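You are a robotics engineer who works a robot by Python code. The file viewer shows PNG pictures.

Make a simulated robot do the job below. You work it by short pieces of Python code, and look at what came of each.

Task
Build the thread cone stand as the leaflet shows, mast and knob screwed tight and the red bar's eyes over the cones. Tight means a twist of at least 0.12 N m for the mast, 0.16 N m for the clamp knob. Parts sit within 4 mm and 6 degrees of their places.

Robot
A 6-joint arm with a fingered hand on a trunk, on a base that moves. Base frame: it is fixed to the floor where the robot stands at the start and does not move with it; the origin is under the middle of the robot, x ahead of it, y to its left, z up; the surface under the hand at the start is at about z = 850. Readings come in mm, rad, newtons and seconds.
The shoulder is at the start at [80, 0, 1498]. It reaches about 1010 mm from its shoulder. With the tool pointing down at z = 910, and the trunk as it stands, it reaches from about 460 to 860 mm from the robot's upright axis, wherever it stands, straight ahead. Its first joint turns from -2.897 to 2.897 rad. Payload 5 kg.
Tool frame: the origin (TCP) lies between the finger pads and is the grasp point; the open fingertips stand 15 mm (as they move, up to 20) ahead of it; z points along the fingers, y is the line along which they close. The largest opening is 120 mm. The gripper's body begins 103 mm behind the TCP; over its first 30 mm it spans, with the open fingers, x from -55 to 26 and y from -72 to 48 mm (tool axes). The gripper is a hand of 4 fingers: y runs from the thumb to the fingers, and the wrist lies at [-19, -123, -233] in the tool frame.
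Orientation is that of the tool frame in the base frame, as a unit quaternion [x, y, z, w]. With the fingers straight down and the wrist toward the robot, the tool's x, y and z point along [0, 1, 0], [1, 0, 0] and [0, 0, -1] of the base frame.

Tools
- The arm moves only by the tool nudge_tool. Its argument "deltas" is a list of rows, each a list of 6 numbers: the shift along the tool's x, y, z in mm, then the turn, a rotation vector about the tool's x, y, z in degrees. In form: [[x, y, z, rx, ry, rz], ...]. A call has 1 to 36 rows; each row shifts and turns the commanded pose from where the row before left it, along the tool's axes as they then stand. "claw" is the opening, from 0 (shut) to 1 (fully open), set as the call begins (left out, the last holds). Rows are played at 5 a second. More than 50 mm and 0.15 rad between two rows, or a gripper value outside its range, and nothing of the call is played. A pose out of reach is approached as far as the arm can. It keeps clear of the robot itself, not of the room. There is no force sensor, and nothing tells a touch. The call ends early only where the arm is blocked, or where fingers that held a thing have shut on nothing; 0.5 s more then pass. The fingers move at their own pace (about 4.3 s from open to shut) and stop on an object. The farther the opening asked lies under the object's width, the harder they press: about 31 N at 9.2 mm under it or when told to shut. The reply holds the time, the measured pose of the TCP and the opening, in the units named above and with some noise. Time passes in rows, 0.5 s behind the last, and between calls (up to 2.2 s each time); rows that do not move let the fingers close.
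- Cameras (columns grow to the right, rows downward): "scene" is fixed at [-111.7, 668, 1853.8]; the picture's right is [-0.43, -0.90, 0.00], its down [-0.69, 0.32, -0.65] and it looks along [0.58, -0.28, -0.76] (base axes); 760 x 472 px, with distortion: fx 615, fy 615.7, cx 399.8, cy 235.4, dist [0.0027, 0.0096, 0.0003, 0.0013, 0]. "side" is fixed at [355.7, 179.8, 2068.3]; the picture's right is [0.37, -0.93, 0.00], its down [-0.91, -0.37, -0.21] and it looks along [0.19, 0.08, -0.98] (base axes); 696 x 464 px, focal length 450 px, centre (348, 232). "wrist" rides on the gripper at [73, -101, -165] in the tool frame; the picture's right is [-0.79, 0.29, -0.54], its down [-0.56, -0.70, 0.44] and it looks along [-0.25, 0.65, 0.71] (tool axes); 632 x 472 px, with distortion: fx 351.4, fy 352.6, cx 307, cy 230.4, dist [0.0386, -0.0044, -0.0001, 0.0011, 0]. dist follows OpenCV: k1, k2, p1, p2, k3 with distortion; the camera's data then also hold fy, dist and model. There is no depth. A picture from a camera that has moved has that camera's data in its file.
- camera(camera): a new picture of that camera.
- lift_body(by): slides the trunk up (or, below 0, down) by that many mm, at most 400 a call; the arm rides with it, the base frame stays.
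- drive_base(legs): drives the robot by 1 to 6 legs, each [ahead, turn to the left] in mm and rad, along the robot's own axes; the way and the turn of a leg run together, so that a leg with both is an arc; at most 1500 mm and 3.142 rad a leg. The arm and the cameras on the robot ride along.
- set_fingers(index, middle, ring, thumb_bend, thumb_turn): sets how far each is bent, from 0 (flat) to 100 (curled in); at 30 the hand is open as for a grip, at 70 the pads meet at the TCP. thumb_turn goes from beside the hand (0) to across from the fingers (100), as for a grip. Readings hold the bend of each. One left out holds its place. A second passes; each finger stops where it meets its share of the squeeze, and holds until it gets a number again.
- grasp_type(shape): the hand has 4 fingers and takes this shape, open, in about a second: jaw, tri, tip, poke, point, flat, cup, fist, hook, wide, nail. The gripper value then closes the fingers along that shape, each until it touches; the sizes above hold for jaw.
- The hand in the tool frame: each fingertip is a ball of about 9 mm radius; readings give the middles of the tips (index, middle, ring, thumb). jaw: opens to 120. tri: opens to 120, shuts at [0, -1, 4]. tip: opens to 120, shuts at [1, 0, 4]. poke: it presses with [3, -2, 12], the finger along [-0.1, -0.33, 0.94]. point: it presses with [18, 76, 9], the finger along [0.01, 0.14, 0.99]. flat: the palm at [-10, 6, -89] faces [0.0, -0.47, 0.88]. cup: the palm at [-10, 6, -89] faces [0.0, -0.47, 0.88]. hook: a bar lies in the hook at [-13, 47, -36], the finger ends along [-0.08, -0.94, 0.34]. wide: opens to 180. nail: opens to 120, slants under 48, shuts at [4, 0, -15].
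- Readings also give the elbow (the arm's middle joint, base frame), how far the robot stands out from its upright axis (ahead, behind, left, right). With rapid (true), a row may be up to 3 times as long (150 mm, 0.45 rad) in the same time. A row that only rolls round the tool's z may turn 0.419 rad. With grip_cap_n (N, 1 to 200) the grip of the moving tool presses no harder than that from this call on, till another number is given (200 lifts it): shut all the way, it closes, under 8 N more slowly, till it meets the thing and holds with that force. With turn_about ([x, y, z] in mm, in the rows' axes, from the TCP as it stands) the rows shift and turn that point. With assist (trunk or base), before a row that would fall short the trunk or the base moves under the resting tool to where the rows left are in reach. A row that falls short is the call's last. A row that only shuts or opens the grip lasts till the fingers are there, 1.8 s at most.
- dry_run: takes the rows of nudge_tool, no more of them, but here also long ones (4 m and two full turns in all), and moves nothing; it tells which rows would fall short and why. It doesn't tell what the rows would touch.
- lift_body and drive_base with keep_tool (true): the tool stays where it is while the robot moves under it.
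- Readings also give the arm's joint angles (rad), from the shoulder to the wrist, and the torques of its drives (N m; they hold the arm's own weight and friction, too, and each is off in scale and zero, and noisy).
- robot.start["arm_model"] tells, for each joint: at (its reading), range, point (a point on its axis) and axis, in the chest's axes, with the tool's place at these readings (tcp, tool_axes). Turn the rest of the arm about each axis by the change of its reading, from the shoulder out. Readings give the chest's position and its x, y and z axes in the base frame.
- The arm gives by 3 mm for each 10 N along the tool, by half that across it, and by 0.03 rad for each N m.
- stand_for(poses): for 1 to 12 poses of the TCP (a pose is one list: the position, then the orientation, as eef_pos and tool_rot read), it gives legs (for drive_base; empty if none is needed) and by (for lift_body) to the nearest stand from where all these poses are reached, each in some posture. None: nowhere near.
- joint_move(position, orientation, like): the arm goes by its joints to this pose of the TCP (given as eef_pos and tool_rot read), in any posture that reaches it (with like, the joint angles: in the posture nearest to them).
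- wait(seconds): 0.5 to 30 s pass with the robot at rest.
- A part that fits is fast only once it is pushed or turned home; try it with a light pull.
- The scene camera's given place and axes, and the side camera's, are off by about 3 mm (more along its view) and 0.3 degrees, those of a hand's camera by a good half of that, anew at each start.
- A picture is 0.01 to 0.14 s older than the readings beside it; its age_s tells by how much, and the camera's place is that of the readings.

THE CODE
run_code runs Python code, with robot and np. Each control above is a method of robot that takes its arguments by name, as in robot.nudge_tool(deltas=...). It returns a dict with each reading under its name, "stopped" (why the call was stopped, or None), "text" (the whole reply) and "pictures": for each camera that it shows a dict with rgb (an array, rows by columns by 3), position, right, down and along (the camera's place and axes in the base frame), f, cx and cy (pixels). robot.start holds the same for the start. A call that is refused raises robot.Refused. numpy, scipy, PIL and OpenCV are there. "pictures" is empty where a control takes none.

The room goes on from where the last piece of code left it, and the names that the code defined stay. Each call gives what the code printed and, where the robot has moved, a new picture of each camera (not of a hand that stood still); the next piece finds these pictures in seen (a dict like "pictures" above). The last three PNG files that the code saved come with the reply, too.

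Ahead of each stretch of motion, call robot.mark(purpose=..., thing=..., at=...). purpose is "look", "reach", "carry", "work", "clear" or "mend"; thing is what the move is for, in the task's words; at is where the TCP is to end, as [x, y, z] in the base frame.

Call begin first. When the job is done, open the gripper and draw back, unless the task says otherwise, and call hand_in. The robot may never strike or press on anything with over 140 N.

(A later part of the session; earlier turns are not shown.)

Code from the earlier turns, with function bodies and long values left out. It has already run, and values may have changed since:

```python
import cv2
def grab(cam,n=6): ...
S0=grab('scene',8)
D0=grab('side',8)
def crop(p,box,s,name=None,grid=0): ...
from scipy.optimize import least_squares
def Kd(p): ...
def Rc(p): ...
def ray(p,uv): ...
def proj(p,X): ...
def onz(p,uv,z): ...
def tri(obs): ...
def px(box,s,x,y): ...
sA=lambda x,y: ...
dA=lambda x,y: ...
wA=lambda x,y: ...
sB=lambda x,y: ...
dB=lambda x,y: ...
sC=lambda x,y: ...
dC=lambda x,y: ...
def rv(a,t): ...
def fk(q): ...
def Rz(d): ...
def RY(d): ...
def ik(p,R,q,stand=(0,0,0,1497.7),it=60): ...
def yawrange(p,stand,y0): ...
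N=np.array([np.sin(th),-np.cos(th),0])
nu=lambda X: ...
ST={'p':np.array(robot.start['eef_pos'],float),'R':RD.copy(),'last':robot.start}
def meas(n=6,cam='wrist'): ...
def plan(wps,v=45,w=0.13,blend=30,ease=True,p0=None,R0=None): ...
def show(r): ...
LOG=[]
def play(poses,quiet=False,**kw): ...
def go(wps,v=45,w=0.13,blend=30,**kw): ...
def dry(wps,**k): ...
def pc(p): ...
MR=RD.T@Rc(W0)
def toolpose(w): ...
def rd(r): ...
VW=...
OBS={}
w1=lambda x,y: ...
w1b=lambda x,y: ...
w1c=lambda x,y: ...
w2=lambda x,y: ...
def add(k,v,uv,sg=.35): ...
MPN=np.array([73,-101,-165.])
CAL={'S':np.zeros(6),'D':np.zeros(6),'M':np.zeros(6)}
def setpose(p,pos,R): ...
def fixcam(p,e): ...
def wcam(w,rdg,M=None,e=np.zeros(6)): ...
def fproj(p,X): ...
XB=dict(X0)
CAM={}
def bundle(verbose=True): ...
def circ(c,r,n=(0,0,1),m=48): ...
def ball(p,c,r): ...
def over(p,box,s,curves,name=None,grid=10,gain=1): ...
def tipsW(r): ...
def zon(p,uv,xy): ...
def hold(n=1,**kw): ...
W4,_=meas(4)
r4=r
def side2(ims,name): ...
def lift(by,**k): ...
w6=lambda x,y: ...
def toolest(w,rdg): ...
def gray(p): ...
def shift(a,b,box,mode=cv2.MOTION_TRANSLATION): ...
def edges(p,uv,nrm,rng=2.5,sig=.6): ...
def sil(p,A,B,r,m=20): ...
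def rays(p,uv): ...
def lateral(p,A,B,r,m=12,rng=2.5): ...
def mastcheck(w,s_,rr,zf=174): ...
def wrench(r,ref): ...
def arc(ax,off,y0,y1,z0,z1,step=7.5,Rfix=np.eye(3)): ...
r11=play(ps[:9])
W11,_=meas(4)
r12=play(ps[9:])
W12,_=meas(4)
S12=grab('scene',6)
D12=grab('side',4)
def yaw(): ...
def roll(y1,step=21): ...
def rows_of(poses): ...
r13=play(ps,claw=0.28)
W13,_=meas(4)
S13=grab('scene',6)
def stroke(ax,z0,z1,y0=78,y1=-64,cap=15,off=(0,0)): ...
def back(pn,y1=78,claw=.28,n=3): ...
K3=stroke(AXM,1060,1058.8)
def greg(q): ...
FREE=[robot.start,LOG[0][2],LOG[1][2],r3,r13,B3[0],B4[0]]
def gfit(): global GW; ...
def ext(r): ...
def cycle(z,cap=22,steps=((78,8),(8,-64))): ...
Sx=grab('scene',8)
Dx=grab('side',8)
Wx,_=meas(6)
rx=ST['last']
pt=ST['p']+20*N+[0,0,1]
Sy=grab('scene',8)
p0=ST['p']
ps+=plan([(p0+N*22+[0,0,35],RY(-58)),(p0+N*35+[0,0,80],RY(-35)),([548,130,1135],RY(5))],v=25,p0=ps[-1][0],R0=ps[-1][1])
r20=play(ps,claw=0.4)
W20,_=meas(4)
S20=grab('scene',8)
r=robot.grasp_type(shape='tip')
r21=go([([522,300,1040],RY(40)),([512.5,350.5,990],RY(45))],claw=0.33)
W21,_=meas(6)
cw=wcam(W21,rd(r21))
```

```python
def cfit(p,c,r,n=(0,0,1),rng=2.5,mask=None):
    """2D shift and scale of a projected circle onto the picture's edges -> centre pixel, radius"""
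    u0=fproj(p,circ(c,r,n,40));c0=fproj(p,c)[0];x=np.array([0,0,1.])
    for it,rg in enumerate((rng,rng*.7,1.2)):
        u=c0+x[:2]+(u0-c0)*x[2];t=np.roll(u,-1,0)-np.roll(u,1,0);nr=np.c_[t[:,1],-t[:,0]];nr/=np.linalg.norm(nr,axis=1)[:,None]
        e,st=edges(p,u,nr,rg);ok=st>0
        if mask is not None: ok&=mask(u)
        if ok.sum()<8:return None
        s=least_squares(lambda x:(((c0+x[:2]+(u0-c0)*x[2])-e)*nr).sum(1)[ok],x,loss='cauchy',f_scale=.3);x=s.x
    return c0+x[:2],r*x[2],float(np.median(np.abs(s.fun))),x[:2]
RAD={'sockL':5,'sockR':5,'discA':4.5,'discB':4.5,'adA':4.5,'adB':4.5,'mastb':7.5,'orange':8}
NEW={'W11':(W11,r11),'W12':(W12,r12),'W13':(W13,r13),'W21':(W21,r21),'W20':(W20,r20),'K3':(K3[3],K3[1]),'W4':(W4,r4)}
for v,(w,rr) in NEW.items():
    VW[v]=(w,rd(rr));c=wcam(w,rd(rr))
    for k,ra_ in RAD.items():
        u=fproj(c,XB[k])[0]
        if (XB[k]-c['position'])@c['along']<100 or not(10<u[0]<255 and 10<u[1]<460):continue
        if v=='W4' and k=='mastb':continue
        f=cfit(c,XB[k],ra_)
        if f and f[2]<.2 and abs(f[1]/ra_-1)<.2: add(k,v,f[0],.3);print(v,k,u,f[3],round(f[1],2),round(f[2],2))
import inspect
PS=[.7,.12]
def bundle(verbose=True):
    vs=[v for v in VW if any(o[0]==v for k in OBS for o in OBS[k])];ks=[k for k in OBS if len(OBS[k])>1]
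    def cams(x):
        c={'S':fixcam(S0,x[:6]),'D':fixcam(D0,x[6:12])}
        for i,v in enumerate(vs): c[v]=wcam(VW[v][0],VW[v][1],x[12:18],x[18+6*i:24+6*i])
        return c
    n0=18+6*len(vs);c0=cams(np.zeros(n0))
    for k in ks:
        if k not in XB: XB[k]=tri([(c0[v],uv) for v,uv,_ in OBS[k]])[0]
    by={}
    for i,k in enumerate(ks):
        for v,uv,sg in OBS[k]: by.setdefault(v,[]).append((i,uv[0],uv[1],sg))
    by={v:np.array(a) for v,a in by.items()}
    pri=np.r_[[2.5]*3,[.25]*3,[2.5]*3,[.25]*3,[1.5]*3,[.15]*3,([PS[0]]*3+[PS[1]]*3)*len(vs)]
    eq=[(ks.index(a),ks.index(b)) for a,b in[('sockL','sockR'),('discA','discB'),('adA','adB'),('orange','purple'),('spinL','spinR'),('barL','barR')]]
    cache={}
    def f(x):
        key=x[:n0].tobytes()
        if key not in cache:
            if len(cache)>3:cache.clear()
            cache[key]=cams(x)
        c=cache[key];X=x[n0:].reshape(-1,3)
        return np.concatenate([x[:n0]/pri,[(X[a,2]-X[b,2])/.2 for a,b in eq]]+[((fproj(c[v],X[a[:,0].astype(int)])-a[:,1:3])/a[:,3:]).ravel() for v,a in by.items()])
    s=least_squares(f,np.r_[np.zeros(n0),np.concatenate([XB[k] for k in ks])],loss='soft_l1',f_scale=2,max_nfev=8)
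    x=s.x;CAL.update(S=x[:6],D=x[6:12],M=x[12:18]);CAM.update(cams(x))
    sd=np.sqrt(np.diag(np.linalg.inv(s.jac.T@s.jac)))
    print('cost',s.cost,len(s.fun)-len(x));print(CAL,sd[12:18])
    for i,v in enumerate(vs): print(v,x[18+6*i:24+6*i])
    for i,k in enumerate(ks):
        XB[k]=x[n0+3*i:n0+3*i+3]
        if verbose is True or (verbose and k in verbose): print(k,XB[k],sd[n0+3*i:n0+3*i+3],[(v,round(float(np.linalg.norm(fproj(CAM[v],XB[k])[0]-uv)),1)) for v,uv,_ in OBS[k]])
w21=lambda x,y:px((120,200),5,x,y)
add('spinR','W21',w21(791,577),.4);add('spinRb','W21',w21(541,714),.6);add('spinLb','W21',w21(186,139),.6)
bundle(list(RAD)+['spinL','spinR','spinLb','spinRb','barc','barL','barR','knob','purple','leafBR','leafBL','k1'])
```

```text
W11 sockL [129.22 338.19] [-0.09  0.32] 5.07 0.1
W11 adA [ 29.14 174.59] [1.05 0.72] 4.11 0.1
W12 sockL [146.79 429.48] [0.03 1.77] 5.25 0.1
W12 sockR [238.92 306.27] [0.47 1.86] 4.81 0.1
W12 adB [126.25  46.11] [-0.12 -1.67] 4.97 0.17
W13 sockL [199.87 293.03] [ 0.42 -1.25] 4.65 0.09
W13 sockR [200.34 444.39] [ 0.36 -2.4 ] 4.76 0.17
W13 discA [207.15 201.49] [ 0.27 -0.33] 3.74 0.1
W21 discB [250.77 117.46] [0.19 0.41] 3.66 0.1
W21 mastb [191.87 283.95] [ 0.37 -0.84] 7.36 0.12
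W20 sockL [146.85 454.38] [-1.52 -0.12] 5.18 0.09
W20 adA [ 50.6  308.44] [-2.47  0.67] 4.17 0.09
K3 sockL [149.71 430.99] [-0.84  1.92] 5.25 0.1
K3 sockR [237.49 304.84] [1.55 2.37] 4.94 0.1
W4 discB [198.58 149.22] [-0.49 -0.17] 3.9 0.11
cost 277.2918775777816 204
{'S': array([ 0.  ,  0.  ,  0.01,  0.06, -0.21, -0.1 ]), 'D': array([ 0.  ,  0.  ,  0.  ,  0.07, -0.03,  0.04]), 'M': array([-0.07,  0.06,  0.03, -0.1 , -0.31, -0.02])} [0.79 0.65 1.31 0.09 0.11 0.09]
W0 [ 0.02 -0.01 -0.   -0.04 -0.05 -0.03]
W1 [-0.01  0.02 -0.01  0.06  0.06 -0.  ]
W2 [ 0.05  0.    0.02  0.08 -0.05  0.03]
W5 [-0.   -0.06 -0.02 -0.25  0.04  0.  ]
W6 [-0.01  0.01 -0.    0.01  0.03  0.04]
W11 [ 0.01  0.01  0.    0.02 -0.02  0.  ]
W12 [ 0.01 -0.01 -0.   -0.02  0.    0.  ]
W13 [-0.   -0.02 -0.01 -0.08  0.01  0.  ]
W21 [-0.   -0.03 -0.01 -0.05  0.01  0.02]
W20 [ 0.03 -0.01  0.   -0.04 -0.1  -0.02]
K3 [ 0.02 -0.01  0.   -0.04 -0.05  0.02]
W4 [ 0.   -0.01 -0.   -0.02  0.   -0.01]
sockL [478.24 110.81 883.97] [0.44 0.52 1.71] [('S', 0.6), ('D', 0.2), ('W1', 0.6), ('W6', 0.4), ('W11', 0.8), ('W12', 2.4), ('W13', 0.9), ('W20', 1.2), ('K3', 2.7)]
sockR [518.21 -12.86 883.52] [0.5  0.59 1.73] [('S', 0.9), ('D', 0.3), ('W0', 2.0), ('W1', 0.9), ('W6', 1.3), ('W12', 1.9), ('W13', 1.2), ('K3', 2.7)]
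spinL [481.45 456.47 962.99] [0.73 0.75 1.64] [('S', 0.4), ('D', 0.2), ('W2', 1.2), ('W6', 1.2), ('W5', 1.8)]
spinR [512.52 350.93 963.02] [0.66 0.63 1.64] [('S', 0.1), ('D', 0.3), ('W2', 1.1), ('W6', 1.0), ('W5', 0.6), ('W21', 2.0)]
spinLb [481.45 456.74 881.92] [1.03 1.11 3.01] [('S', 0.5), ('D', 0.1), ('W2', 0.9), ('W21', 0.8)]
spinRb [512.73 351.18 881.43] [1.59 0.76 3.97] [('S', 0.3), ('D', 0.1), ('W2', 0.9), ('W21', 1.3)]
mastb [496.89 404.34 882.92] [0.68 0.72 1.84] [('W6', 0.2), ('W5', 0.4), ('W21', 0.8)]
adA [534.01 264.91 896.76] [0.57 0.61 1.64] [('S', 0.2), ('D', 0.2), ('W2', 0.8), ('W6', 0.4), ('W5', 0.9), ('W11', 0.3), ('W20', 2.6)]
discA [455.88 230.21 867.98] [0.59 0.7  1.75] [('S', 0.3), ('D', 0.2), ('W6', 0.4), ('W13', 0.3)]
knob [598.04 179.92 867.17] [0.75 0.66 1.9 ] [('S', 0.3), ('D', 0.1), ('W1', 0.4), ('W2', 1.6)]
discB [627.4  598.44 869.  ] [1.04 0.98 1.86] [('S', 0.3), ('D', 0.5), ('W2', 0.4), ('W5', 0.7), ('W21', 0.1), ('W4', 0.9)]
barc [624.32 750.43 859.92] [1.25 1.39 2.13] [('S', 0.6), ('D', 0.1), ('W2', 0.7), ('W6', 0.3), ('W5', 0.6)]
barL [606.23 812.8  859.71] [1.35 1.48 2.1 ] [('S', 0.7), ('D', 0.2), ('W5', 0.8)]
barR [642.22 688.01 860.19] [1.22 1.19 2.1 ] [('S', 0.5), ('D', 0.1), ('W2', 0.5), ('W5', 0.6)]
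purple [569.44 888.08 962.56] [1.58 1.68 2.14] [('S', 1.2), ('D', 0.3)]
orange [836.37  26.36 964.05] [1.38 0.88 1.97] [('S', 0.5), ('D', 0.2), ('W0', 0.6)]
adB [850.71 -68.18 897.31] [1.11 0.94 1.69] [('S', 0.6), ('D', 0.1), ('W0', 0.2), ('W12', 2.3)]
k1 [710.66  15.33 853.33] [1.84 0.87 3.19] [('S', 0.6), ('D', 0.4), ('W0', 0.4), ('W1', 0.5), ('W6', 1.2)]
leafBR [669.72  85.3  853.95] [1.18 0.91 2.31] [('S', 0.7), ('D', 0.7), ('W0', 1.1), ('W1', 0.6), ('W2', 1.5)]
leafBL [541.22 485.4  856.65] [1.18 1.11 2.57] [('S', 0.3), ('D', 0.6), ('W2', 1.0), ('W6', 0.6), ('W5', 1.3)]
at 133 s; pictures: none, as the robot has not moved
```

```python
_ls=least_squares
def bundle(verbose=True):
    vs=[v for v in VW if any(o[0]==v for k in OBS for o in OBS[k])];ks=[k for k in OBS if len(OBS[k])>1]
    TE={v:toolest(*VW[v][:2]) for v in vs};RS,RDD=Rc(S0),Rc(D0)
    rr=lambda a:cv2.Rodrigues(np.radians(a))[0]
    def cams(x):
        c={'S':setpose(S0,S0['position']+x[:3],rr(x[3:6])@RS),'D':setpose(D0,D0['position']+x[6:9],rr(x[9:12])@RDD)}
        RM=rr(x[15:18])@MR
        for i,v in enumerate(vs):
            e=x[18+6*i:24+6*i];R=rr(e[3:])@TE[v][1];c[v]=setpose(VW[v][0],TE[v][0]+e[:3]+R@(MPN+x[12:15]),R@RM)
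        return c
    n0=18+6*len(vs);c0=cams(np.zeros(n0))
    for k in ks:
        if k not in XB: XB[k]=tri([(c0[v],uv) for v,uv,_ in OBS[k]])[0]
    by={}
    for i,k in enumerate(ks):
        for v,uv,sg in OBS[k]: by.setdefault(v,[]).append((i,uv[0],uv[1],sg))
    by={v:np.array(a) for v,a in by.items()}
    pri=np.r_[[2.5]*3,[.25]*3,[2.5]*3,[.25]*3,[1.5]*3,[.15]*3,([PS[0]]*3+[PS[1]]*3)*len(vs)]
    eq=[(ks.index(a),ks.index(b)) for a,b in[('sockL','sockR'),('discA','discB'),('adA','adB'),('orange','purple'),('spinL','spinR'),('barL','barR')]]
    XI=np.array([XB[k] for k in ks])
    def f(x):
        c=cams(x);X=XI+x[n0:].reshape(-1,3)
        return np.concatenate([x[:n0]/pri,[(X[a,2]-X[b,2])/.2 for a,b in eq]]+[((fproj(c[v],X[a[:,0].astype(int)])-a[:,1:3])/a[:,3:]).ravel() for v,a in by.items()])
    x=np.zeros(n0+XI.size)
    for it in range(4):
        f0=f(x);J=np.array([(f(x+1e-4*e)-f0)/1e-4 for e in np.eye(len(x))]).T
        w=np.ones(len(f0)) if it==0 else (1+(f0/2)**2)**-.25
        x=x-np.linalg.lstsq(J*w[:,None],f0*w,rcond=None)[0]
    CAL.update(S=x[:6],D=x[6:12],M=x[12:18]);CAM.update(cams(x))
    sd=np.sqrt(np.diag(np.linalg.inv(J.T@J)))
    print('chi2',(f(x)**2).sum(),len(f0)-len(x));print(CAL,sd[12:18])
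    for i,v in enumerate(vs): print(v,x[18+6*i:24+6*i])
    for i,k in enumerate(ks):
        XB[k]=XI[i]+x[n0+3*i:n0+3*i+3]
        if verbose is True or (verbose and k in verbose): print(k,XB[k],sd[n0+3*i:n0+3*i+3],[(v,round(float(np.linalg.norm(fproj(CAM[v],XB[k])[0]-uv)),1)) for v,uv,_ in OBS[k]])
bundle(list(RAD)+['spinL','spinR','spinLb','spinRb','barc','barL','barR','knob','purple','leafBR','leafBL','k1'])
C=(XB['sockL']+XB['sockR'])/2;print(C,np.linalg.norm(XB['sockL']-XB['sockR']),np.linalg.norm(XB['barL']-XB['barR']))
```

```text
chi2 105.1898802833873 204
{'S': array([-1.48,  2.4 ,  3.42,  0.08, -0.15, -0.15]), 'D': array([-0.98,  1.38,  0.58,  0.04, -0.03,  0.11]), 'M': array([-0.18,  0.69,  1.37, -0.05, -0.16, -0.04])} [0.62 0.58 1.29 0.08 0.08 0.08]
W0 [-0.05 -0.21  0.3  -0.03 -0.04 -0.02]
W1 [-0.84  0.56 -0.39  0.05  0.06 -0.15]
W2 [ 0.12  0.86  0.4  -0.03 -0.04  0.06]
W5 [-0.08 -1.17 -0.9  -0.02  0.02  0.02]
W6 [ 0.21  1.1  -0.16  0.11 -0.   -0.03]
W11 [-0.08  0.46  0.34  0.05  0.    0.12]
W12 [ 0.41 -0.13 -0.71  0.03  0.25 -0.06]
W13 [ 0.17 -0.31  0.32  0.03 -0.   -0.03]
W21 [-0.25 -0.39  0.32  0.05  0.02  0.08]
W20 [ 0.38 -0.67  0.1  -0.05 -0.04 -0.18]
K3 [ 0.06 -0.16 -0.06  0.02  0.01  0.27]
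W4 [ 0.06 -0.15 -0.03 -0.02 -0.   -0.02]
sockL [477.68 112.23 882.98] [0.38 0.39 1.6 ] [('S', 0.0), ('D', 0.1), ('W1', 0.4), ('W6', 0.1), ('W11', 0.2), ('W12', 0.2), ('W13', 0.2), ('W20', 0.2), ('K3', 0.5)]
sockR [517.2  -11.58 883.01] [0.42 0.42 1.6 ] [('S', 0.4), ('D', 0.3), ('W0', 0.0), ('W1', 0.5), ('W6', 0.4), ('W12', 0.6), ('W13', 0.1), ('K3', 0.8)]
spinL [480.49 457.59 962.91] [0.62 0.61 1.58] [('S', 0.2), ('D', 0.2), ('W2', 0.3), ('W6', 0.5), ('W5', 0.3)]
spinR [511.56 352.23 962.91] [0.58 0.5  1.58] [('S', 0.1), ('D', 0.3), ('W2', 0.1), ('W6', 0.7), ('W5', 0.3), ('W21', 0.2)]
spinLb [480.68 457.98 881.08] [0.93 1.01 2.76] [('S', 0.4), ('D', 0.1), ('W2', 0.2), ('W21', 0.1)]
spinRb [511.6  352.56 881.53] [1.37 0.6  3.45] [('S', 0.2), ('D', 0.1), ('W2', 0.3), ('W21', 0.2)]
mastb [496.03 405.35 882.73] [0.63 0.6  1.77] [('W6', 0.2), ('W5', 0.3), ('W21', 0.1)]
adA [533.07 266.12 896.49] [0.5  0.48 1.58] [('S', 0.1), ('D', 0.2), ('W2', 0.3), ('W6', 0.1), ('W5', 0.1), ('W11', 0.2), ('W20', 0.3)]
discA [455.08 231.24 867.47] [0.52 0.59 1.69] [('S', 0.1), ('D', 0.2), ('W6', 0.2), ('W13', 0.2)]
knob [597.26 181.18 866.95] [0.65 0.54 1.82] [('S', 0.0), ('D', 0.2), ('W1', 0.2), ('W2', 0.8)]
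discB [627.05 600.09 867.49] [0.93 0.85 1.69] [('S', 0.0), ('D', 0.5), ('W2', 0.2), ('W5', 0.1), ('W21', 0.1), ('W4', 0.0)]
barc [623.39 751.83 859.19] [1.14 1.21 1.97] [('S', 0.0), ('D', 0.1), ('W2', 0.1), ('W6', 0.2), ('W5', 0.1)]
barL [605.16 814.12 859.23] [1.2  1.29 1.95] [('S', 0.1), ('D', 0.1), ('W5', 0.1)]
barR [641.46 689.53 859.24] [1.12 1.06 1.95] [('S', 0.1), ('D', 0.2), ('W2', 0.0), ('W5', 0.1)]
purple [567.74 889.13 963.19] [1.36 1.35 1.83] [('S', 0.2), ('D', 0.3)]
orange [836.2   27.73 963.2 ] [1.19 0.76 1.82] [('S', 0.1), ('D', 0.1), ('W0', 0.0)]
adB [851.11 -67.02 896.52] [0.97 0.82 1.59] [('S', 0.2), ('D', 0.2), ('W0', 0.4), ('W12', 0.4)]
k1 [710.    16.55 852.69] [1.74 0.78 3.01] [('S', 0.2), ('D', 0.3), ('W0', 0.1), ('W1', 0.2), ('W6', 0.3)]
leafBR [668.79  86.57 853.92] [0.98 0.76 2.13] [('S', 0.6), ('D', 0.8), ('W0', 0.5), ('W1', 0.2), ('W2', 0.3)]
leafBL [540.27 486.58 856.3 ] [1.1  0.99 2.48] [('S', 0.4), ('D', 0.6), ('W2', 0.6), ('W6', 0.2), ('W5', 1.1)]
[497.44  50.32 883.  ] 129.96193413889242 129.7670550201733
at 133 s; pictures: none, as the robot has not moved
```

```python
ST['p']=ST['p']+[-.3,0,1.3]
Rg=RY(45);pg=np.array([511.6,352.3,955.])-Rg@np.array([0.4,-0.5,0])
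r22=go([(pg,Rg)],v=14,claw=0.17);W22,_=meas(4);FREE.append(r22);gfit()
r23=hold(1,claw=0,grip_cap_n=12);W23,_=meas(4);print(ext(r23))
ims=[]
for w,rr in[(W22,r22),(W23,r23)]:
    cw=wcam(w,rd(rr));ims.append(over(cw,(225,255,345,360),6,[circ(XB[k],4) for k in('spinR','spinRb')]+[ball(cw,t,8) for t in tipsW(rr)[[0,3]]]))
side2(ims,'a.png')
```

```text
t 134.4 stop None pos [512.0, 350.7, 955.7] err [-0.24 -1.67  0.7 ] rerr [ 0.    0.   -0.03] w 20.3
  tips [[2.0, 17.1, 5.1], [-11.8, -4.2, -55.2], [-33.3, -9.3, -65.0], [0.2, -19.4, 2.7]] bend [64.0, 93.0, 95.0, 62.0, 100.0]
  q [-0.613, 0.147, 0.0, 1.623, 0.113, -1.136, -0.187] tq [-0.24, 15.55, 0.58, 10.57, 0.62, 1.46, 0.3] chest [0.3, -0.2, 1557.3] elbow [159.8, 55.5, 1160.8]
t 135.9 stop None pos [512.1, 350.9, 955.3] err [-0.14 -1.47  0.3 ] rerr [ 0.    0.   -0.03] w 3.0
  tips [[4.4, 8.0, 5.4], [-11.4, -3.7, -62.7], [-32.9, -8.6, -71.3], [-0.7, -12.3, 2.7]] bend [69.0, 96.0, 98.0, 68.0, 100.0]
  q [-0.613, 0.145, 0.0, 1.621, 0.113, -1.133, -0.187] tq [0.09, 15.62, 0.68, 10.98, 0.69, 1.45, 0.26] chest [0.4, -0.2, 1557.3] elbow [159.8, 55.5, 1160.8]
[ 0.26  0.25  0.1  -0.07  0.13  0.02]
at 136 s; pictures: scene, wrist, side, a.png
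```

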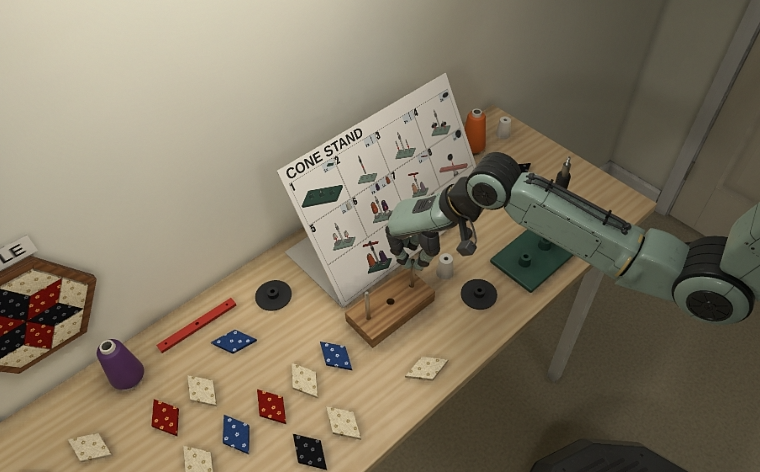

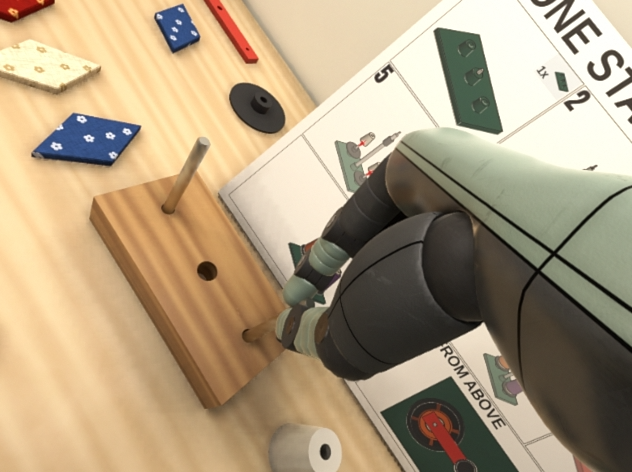

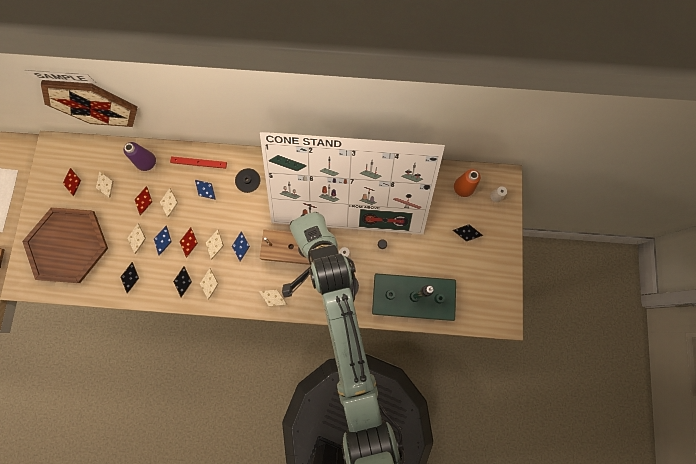

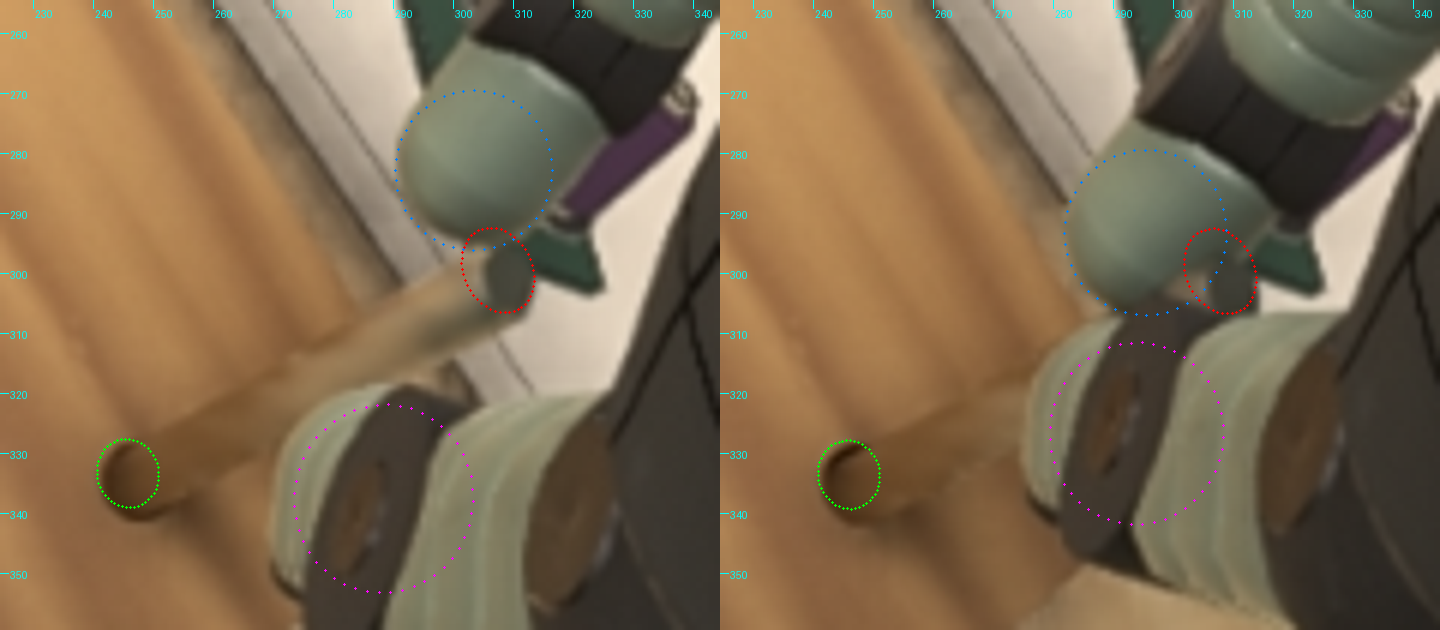

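```python
robot.mark(purpose='carry',thing='spindle',at=[517.2,-11.6,962])
r24=go([(ST['p']+[0,0,45],Rg)],v=10);W24,_=meas(6);S24=grab('scene',8);print(ext(r24))
cw=wcam(W24,rd(r24));cs=fixcam(S24,CAL['S'])
cv=[circ([511.6,352.3,z+45],4) for z in(963,900,858)]+[circ(XB['spinRb'],4.5)]
side2([over(cw,(200,270,330,375),6,cv),over(cs,(385,215,445,300),8,cv)],'a.png')
```

```text
t 137.6 stop None pos [510.7, 351.9, 999.1] err [-1.54 -0.47 -0.9 ] rerr [ 0.    0.   -0.03] w 2.8
  tips [[2.7, 7.7, 5.5], [-10.3, -3.8, -69.0], [-32.5, -5.2, -77.7], [-0.7, -12.3, 2.7]] bend [70.0, 100.0, 100.0, 68.0, 100.0]
  q [-0.613, 0.159, 0.0, 1.737, 0.108, -1.26, -0.171] tq [-0.49, 16.74, 0.77, 10.63, 0.61, 1.36, 0.33] chest [0.3, -0.3, 1557.3] elbow [162.7, 60.5, 1164.1]
[ 0.04 -0.61  0.06  0.16  0.04  0.14]
at 138 s; pictures: scene, wrist, side, a.png
```

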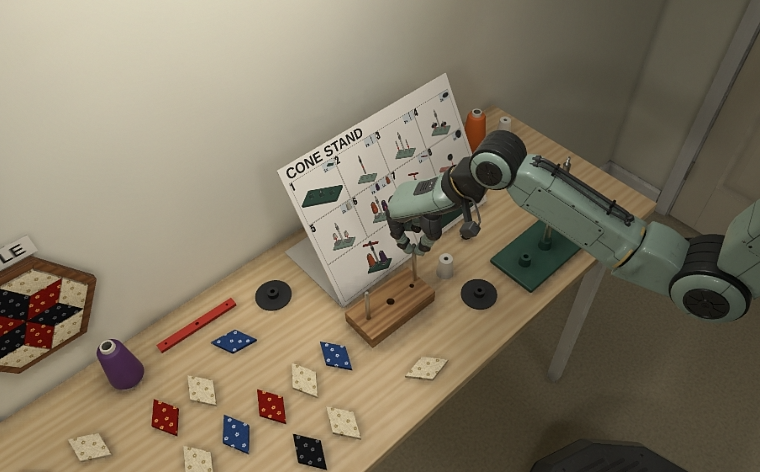

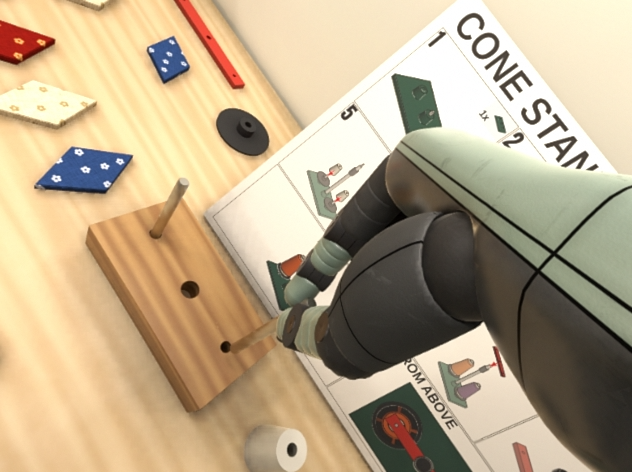

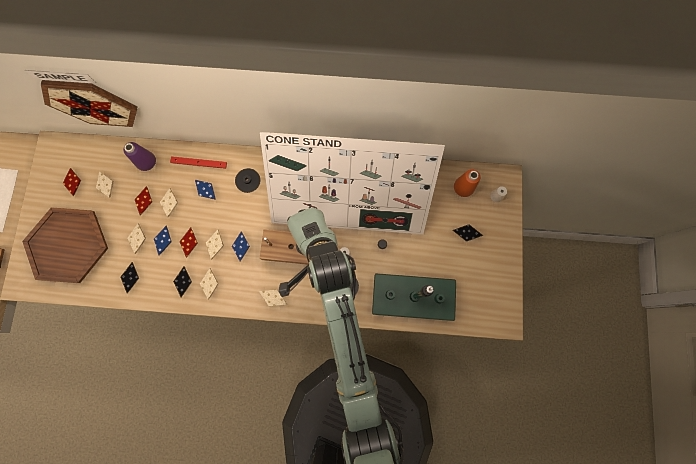

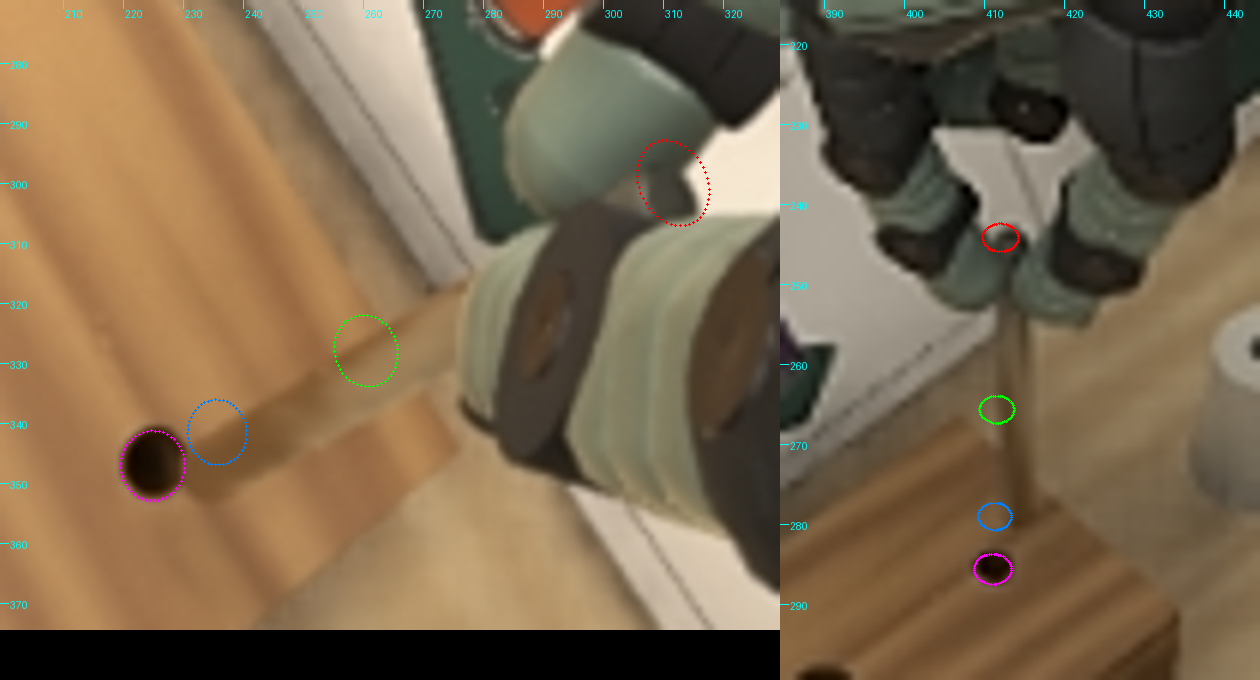

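```python
p,R=rd(r24)
bot,e=tri([(cw,(234.5,348.3)),(cs,(414.3,279.5))]);top,e2=tri([(cw,(311,301.3)),(cs,(412.8,244.5))])
bt=R.T@(bot-p);tt=R.T@(top-p);print(bt,e,tt,e2,np.linalg.norm(bot-top))
def plumb(a,psi):
    """orientation that puts tool-frame direction a straight down"""
    a=np.array(a,float)/np.linalg.norm(a);k=np.cross(a,[0,0,1.]);s=np.linalg.norm(k)
    return RY(psi)@(rv(k,np.arctan2(s,a[2])) if s>1e-9 else np.eye(3))
bt=np.array([0.5,-6.3,97.5]);tt=np.array([0,-1,-8])
Rp=plumb(bt-tt,45);sR=XB['sockR']
pe=sR+[0,0,14]-Rp@bt;print(pe)
wps=[([530,200,1110],Rp),([548,70,1132],Rp),([pe[0]+6,pe[1]-8,1125],Rp),(pe+[0,0,60],Rp),(pe,Rp)]
dry(wps)
```

```text
[-1.51 -4.35 96.11] [0.4, 0.4] [ 0.28 -0.64 -9.62] [0.1, 0.1] 105.80933728434482
[518.21 -10.62 994.71]
every row is in reach
fingertips at the last pose, as now bent (base frame): [[521.0, -3.0, 991.0], [521.0, -23.0, 1065.0], [535.0, -40.0, 1074.0], [510.0, -20.0, 992.0]]
at 138 s; pictures: scene, wrist, side
```

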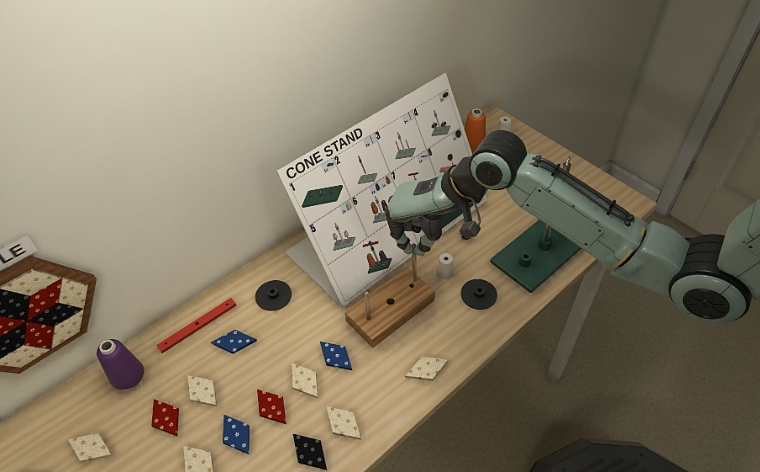

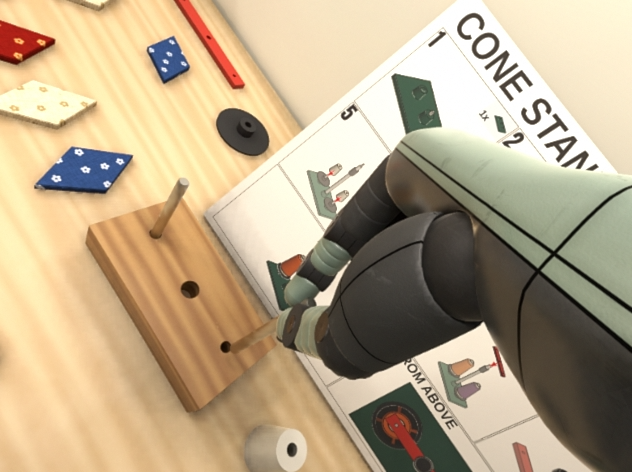

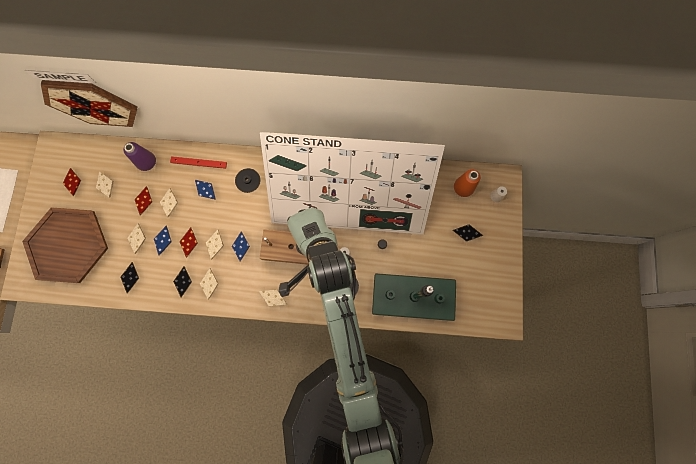

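```python
U=(XB['sockL']-XB['sockR']);U[2]=0;U/=np.linalg.norm(U);N=np.array([U[1],-U[0],0]);TH=np.degrees(np.arctan2(N[1],N[0]));print(TH)
def seg(a,b,ra,rb=None,n=6):
    rb=ra if rb is None else rb;t=np.linspace(0,1,n)[:,None]
    return np.c_[np.array(a)*(1-t)+np.array(b)*t,ra*(1-t)+rb*t]
def handsph(w=20):
    h=w/2+9;S=[]
    for x in(-44,-30,-15,0,13): S+=[seg([x,-50,-140],[x,25,-98],16),seg([x,-40,-155],[x,32,-115],16)]
    S+=[seg([4,-55,-110],[0,-28-h*.7,-50],24,17),seg([0,-28-h*.7,-50],[0,-h,3],15,10)]
    for x,xt in((17,11.5),(-11,-11.5)): S+=[seg([x,32,-90],[x,30+h*.6,-40],12),seg([x,30+h*.6,-40],[xt,h,5],12,9)]
    S+=[seg([-40,28,-90],[-36,32,-42],12),seg([-36,32,-42],[-33,-6,-60],12)]
    S+=[seg([78,-112,-178],[0,-100,-200],24,14),seg([-19,-60,-150],[-19,-123,-233],38,58)]
    return np.vstack(S)
def stand():
    r=ST['last'];x,y,h=r['robot x, y, heading'];c=r['chest position'];return (c[0],c[1],np.degrees(h),c[2])
LB=nu((XB['leafBL']+XB['leafBR'])/2);LT=nu((XB['leafTL']+XB['leafTR'])/2);LU=(nu(XB['leafTR'])[1],nu(XB['leafTL'])[1]);print(LB,LT,LU,nu(XB['tcorner']))
OB={'mast':[(C,883,1095,7),(C,1038,1070,12),(C,1095,1113,3)]}
def clear1(S):
    X=S[:,:3];rr=S[:,3];out={}
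    for k,L in OB.items():
        out[k]=min((np.hypot(np.maximum(np.linalg.norm(X[:,:2]-c[:2],axis=1)-r_,0),np.maximum(np.maximum(z0-X[:,2],X[:,2]-z1),0))-rr).min() for c,z0,z1,r_ in L)
    n=X@N;u=X@U;a=np.array([LB[0],LB[2]]);d=np.array([LT[0],LT[2]])-a;Q=np.c_[n,X[:,2]]-a;t=np.clip(Q@d/(d@d),0,1)
    out['leaflet']=(np.hypot(np.linalg.norm(Q-np.outer(t,d),axis=1),np.maximum(np.maximum(LU[0]-u,u-LU[1]),0))-rr).min()
    out['wall']=(885-n-rr).min()
    return out
def check(poses,w=20,extra=None,st=None):
    q=np.array(ST['last']['joint angles']);H=handsph(w);best={};st=st or stand();emax=0
    if extra is not None:H=np.vstack([H,extra])
    for i,(p,R) in enumerate(poses):
        q,e,pts=ik(p,R,q,st);emax=max(e,emax)
        S=np.vstack([np.c_[H[:,:3]@R.T+p,H[:,3]],seg(pts[2],pts[4],70,50,10)])
        for k,v in clear1(S).items():
            if k not in best or v<best[k][0]:best[k]=(round(float(v),1),i)
    print('n',len(poses),'ik',round(emax,1),q,best)
bt=np.array([-1.5,-4.4,96.5]);tt=np.array([.3,-.6,-9])
Rp=plumb(bt-tt,45);pe=sR+[0,0,10]-Rp@bt
ps=plan([([530,200,1110],Rp),([548,70,1132],Rp),([pe[0]+6,pe[1]-8,1125],Rp),(pe+[0,0,60],Rp),(pe,Rp)],v=36)
check(ps,extra=seg(tt,bt,4))
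r25=play(ps);W25,_=meas(6);S25=grab('scene',8);print(ext(r25))
def spcheck(w,s_,rr,s,bt,tt,name='a.png'):
    cw=wcam(w,rd(rr));cs=fixcam(s_,CAL['S']);p,R=rd(rr);zb=(p+R@bt)[2]
    cv=[circ([s[0],s[1],zb+z],4) for z in(0,40,80)]+[circ(s,5),circ(s,11)]
    a=fproj(cw,s)[0].astype(int);b=fproj(cs,s)[0].astype(int)
    side2([over(cw,(a[0]-30,a[1]-50,a[0]+70,a[1]+30),9,cv,gain=1.5),over(cs,(b[0]-18,b[1]-45,b[0]+27,b[1]+15),12,cv,gain=1.5)],name)
    for c in(cw,cs):
        sd,a,b=lateral(c,[s[0],s[1],zb+3],[s[0],s[1],zb+70],4,m=8);print(sd,(a+b)/2,a-b)
    return cw,cs
cw,cs=spcheck(W25,S25,r25,sR,bt,tt)
```

```text
17.700445016973962
[663.04  89.21 855.11] [ 813.07   89.86 1115.81] (np.float64(-120.11959592236326), np.float64(299.8368412238869)) [ 886.14 -393.24  851.39]
n 18 ik 0.0 [ 0.32  0.02  0.    1.86  0.61 -1.55 -1.01] {'mast': (18.3, 16), 'leaflet': (87.4, 0), 'wall': (227.6, 0)}
t 141.6 stop None pos [515.3, -11.2, 991.7] err [-2.65 -0.17  2.08] rerr [ 0.01 -0.   -0.03] w 3.4
  tips [[2.7, 7.7, 5.5], [-10.3, -3.8, -69.0], [-32.5, -5.2, -77.7], [0.8, -11.1, 3.1]] bend [70.0, 100.0, 100.0, 68.0, 100.0]
  q [0.321, 0.014, 0.0, 1.871, 0.606, -1.553, -1.005] tq [0.43, 12.4, 0.68, 10.34, 1.64, 0.83, 0.25] chest [0.3, -0.2, 1557.3] elbow [121.4, -11.9, 1150.1]
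[ 0.03 -0.46 -0.78 -0.08  0.17  0.07]
[-0.19  0.98  0.  ] [ 0.63  0.5   0.35  0.31  0.3  -0.51   nan   nan] [7.64 7.71 7.86 8.21 8.2  9.67  nan  nan]
[ 0.73  0.68 -0.  ] [  nan -2.32 -2.2  -1.1  -0.59 -0.69 -1.57 -2.53] [ nan 4.97 4.79 6.21 7.6  7.8  6.04 4.1 ]
at 142 s; pictures: scene, wrist, side, a.png
```

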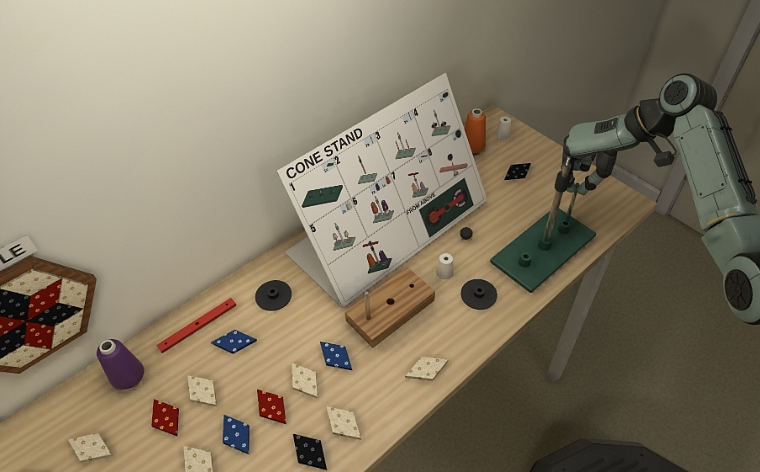

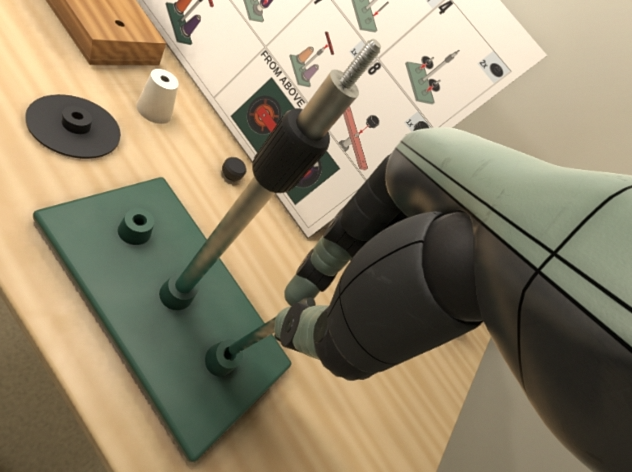

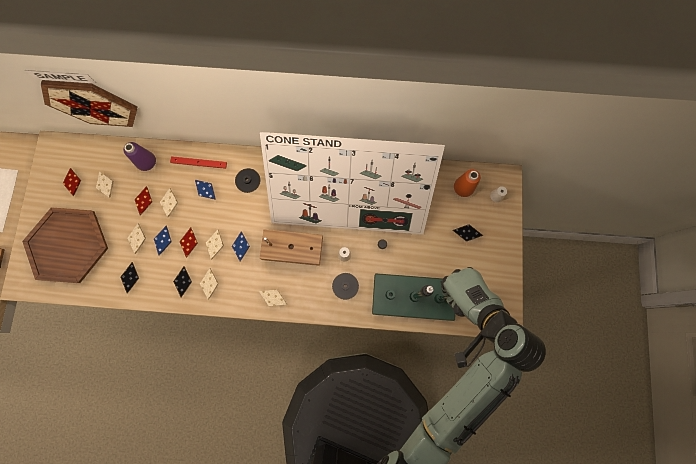

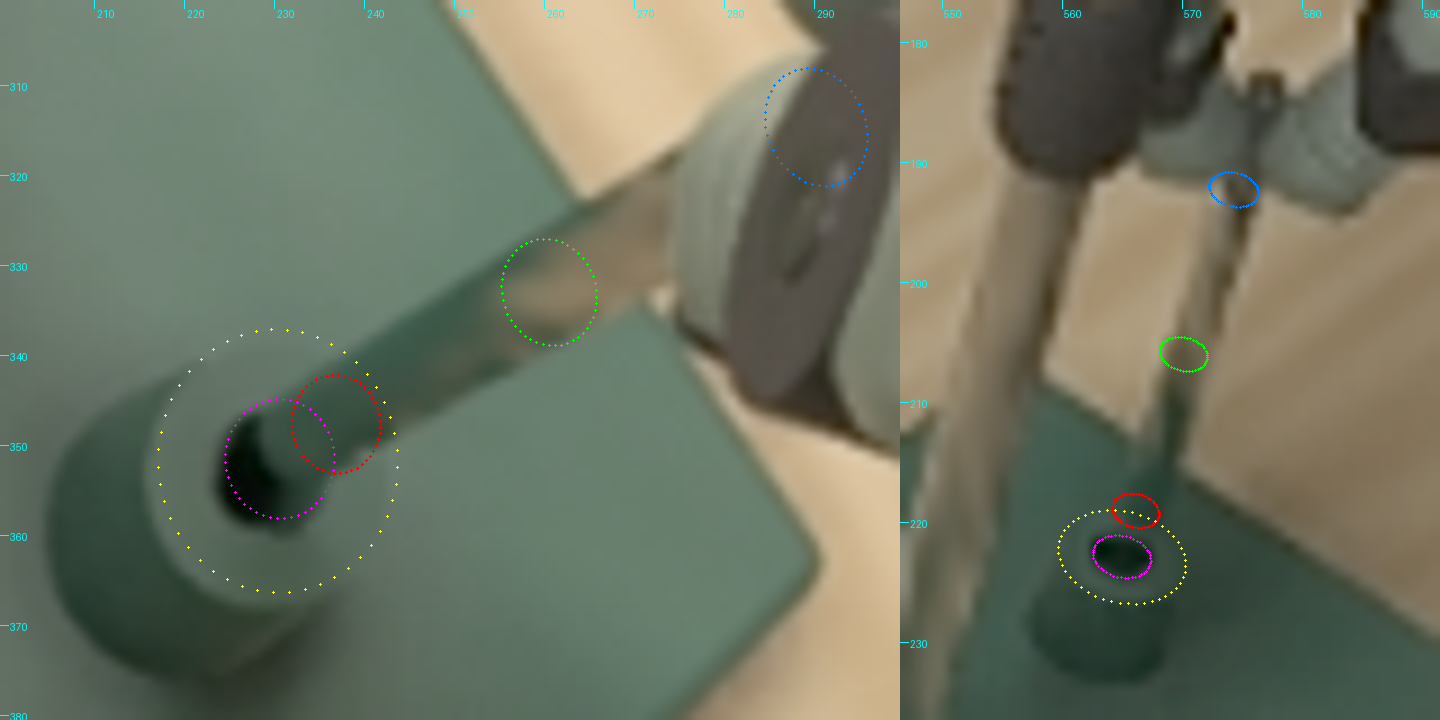

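```python
r26=go([(ST['p']+[1.0,-.2,-8],Rp)],v=4);W26,_=meas(6);S26=grab('scene',8);print(ext(r26))
cw,cs=spcheck(W26,S26,r26,sR,bt,tt)
```

```text
t 142.8 stop None pos [518.4, -10.3, 982.5] err [-0.55  0.93  0.88] rerr [-0.03 -0.11 -0.03] w 3.3
  tips [[2.7, 7.7, 5.5], [-10.3, -3.8, -69.0], [-32.5, -5.2, -77.7], [-0.1, -12.6, 2.5]] bend [70.0, 100.0, 100.0, 68.0, 100.0]
  q [0.319, 0.014, 0.0, 1.848, 0.606, -1.531, -1.019] tq [-0.05, 12.57, 0.63, 9.8, 1.6, 0.78, 0.25] chest [0.3, -0.3, 1557.3] elbow [121.4, -11.9, 1150.1]
[-0.88 -0.97  0.45 -0.07  0.05  0.01]
[-0.19  0.98  0.  ] [-0.41  0.25  0.14  0.27  0.07  0.32   nan -0.33] [6.45 7.64 7.72 7.59 8.   7.62  nan 8.66]
[ 0.73  0.68 -0.  ] [ 0.4  -0.   -1.01  0.3   0.6   0.59  0.49  0.49] [-0.15  3.95  5.58  6.2   6.41  6.42  6.23  6.24]
at 143 s; pictures: scene, wrist, side, a.png
```

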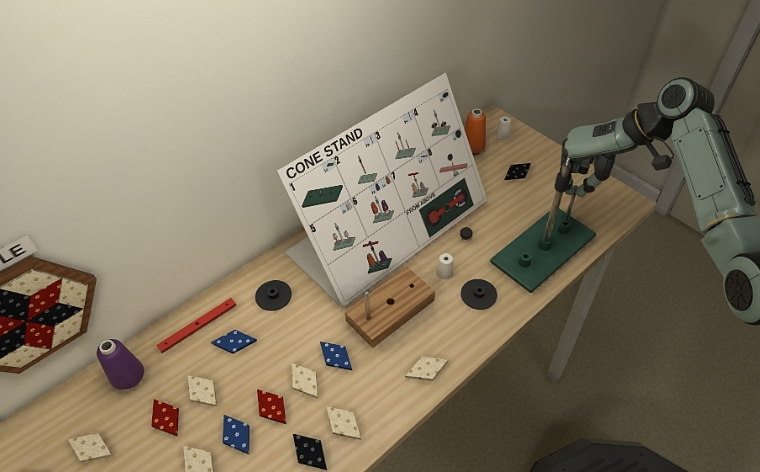

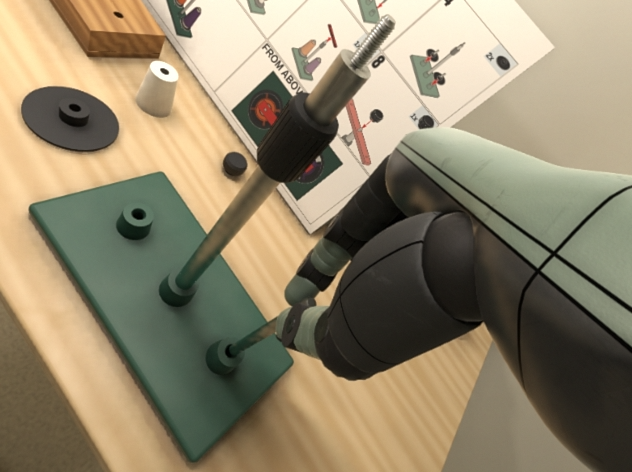

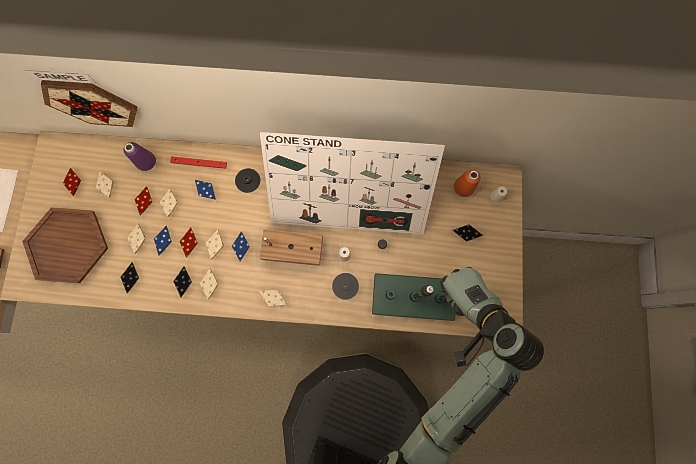

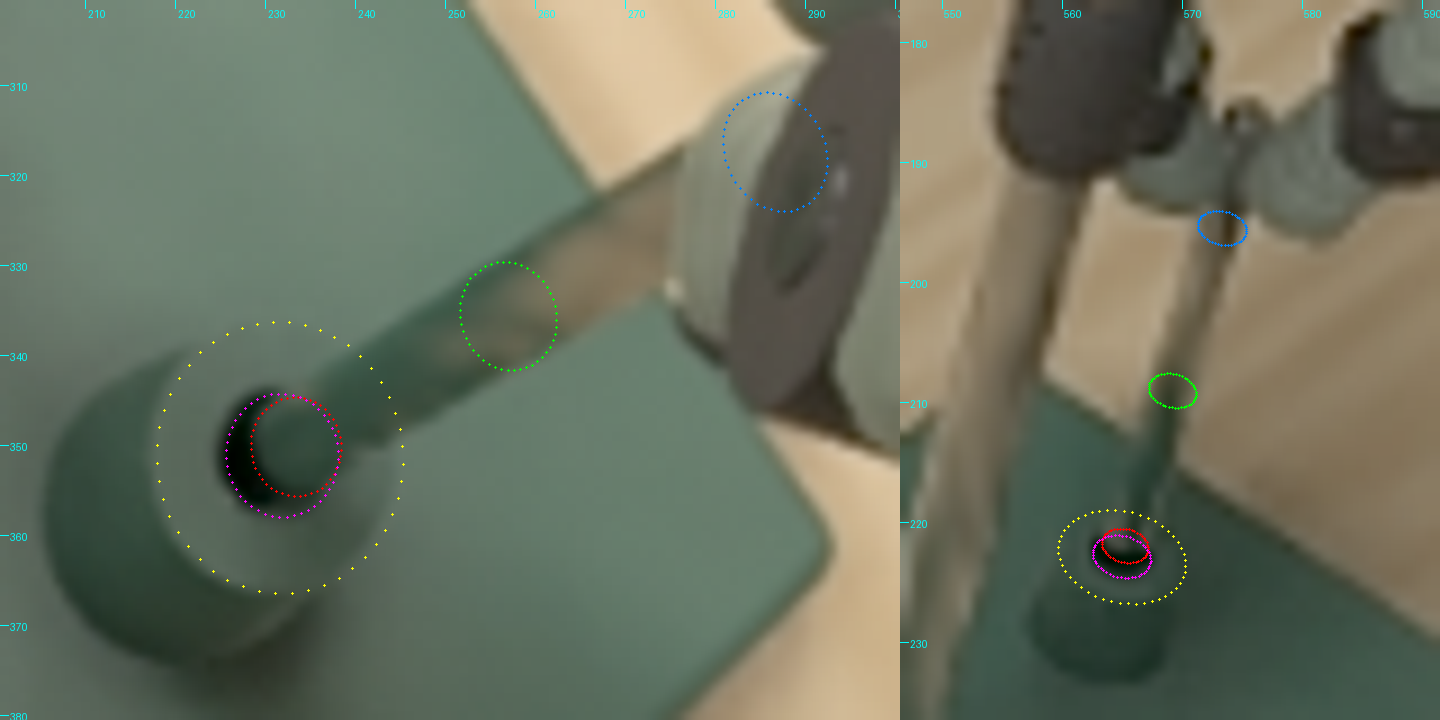

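```python
robot.mark(purpose='work',thing='spindle',at=[518,-11,960])
r27=go([(ST['p']+[-.4,0,-3],Rp),(ST['p']+[-.4,0,-12],Rp)],v=3);print(ext(r27))
if ext(r27)[2]<5:
    r27=go([(ST['p']+[0,0,-6],Rp)],v=2);print(ext(r27))
W27,_=meas(6);S27=grab('scene',8)
cw,cs=spcheck(W27,S27,r27,sR,bt,tt)
```

```text
t 144.3 stop None pos [518.1, -11.1, 969.0] err [-0.45  0.13 -0.62] rerr [-0.03 -0.11 -0.03] w 3.3
  tips [[2.7, 7.7, 5.5], [-10.3, -3.8, -69.0], [-32.5, -5.2, -77.7], [-0.1, -12.6, 2.5]] bend [70.0, 100.0, 100.0, 68.0, 100.0]
  q [0.321, 0.007, 0.0, 1.815, 0.607, -1.501, -1.042] tq [0.04, 11.72, 0.63, 10.0, 1.59, 0.73, 0.24] chest [0.3, -0.4, 1557.3] elbow [120.0, -13.2, 1150.5]
[-0.08 -1.01  0.45 -0.03  0.18  0.08]
t 145.4 stop None pos [518.1, -11.1, 964.5] err [-0.45  0.13  0.88] rerr [-0.03 -0.11 -0.03] w 3.3
  tips [[2.7, 7.7, 5.5], [-10.3, -3.8, -69.0], [-32.5, -5.2, -77.7], [-0.1, -12.6, 2.5]] bend [69.0, 100.0, 100.0, 68.0, 100.0]
  q [0.321, 0.007, 0.0, 1.801, 0.607, -1.489, -1.051] tq [0.07, 11.85, 0.62, 10.35, 1.58, 0.73, 0.26] chest [0.4, -0.4, 1557.3] elbow [120.4, -12.4, 1152.1]
[ 0.27 -0.78 -0.36  0.01  0.19  0.12]
[-0.2   0.98  0.  ] [  nan  0.12 -0.24 -0.14 -0.36 -0.23   nan   nan] [  nan 10.79  7.92  7.72  7.66  7.93   nan   nan]
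[ 0.73  0.68 -0.  ] [  nan  0.51  0.4   0.71   nan  1.1  -0.1  -0.1 ] [  nan  9.03 -0.14 -0.3    nan  3.    7.8   7.41]
at 145 s; pictures: scene, wrist, side, a.png
```

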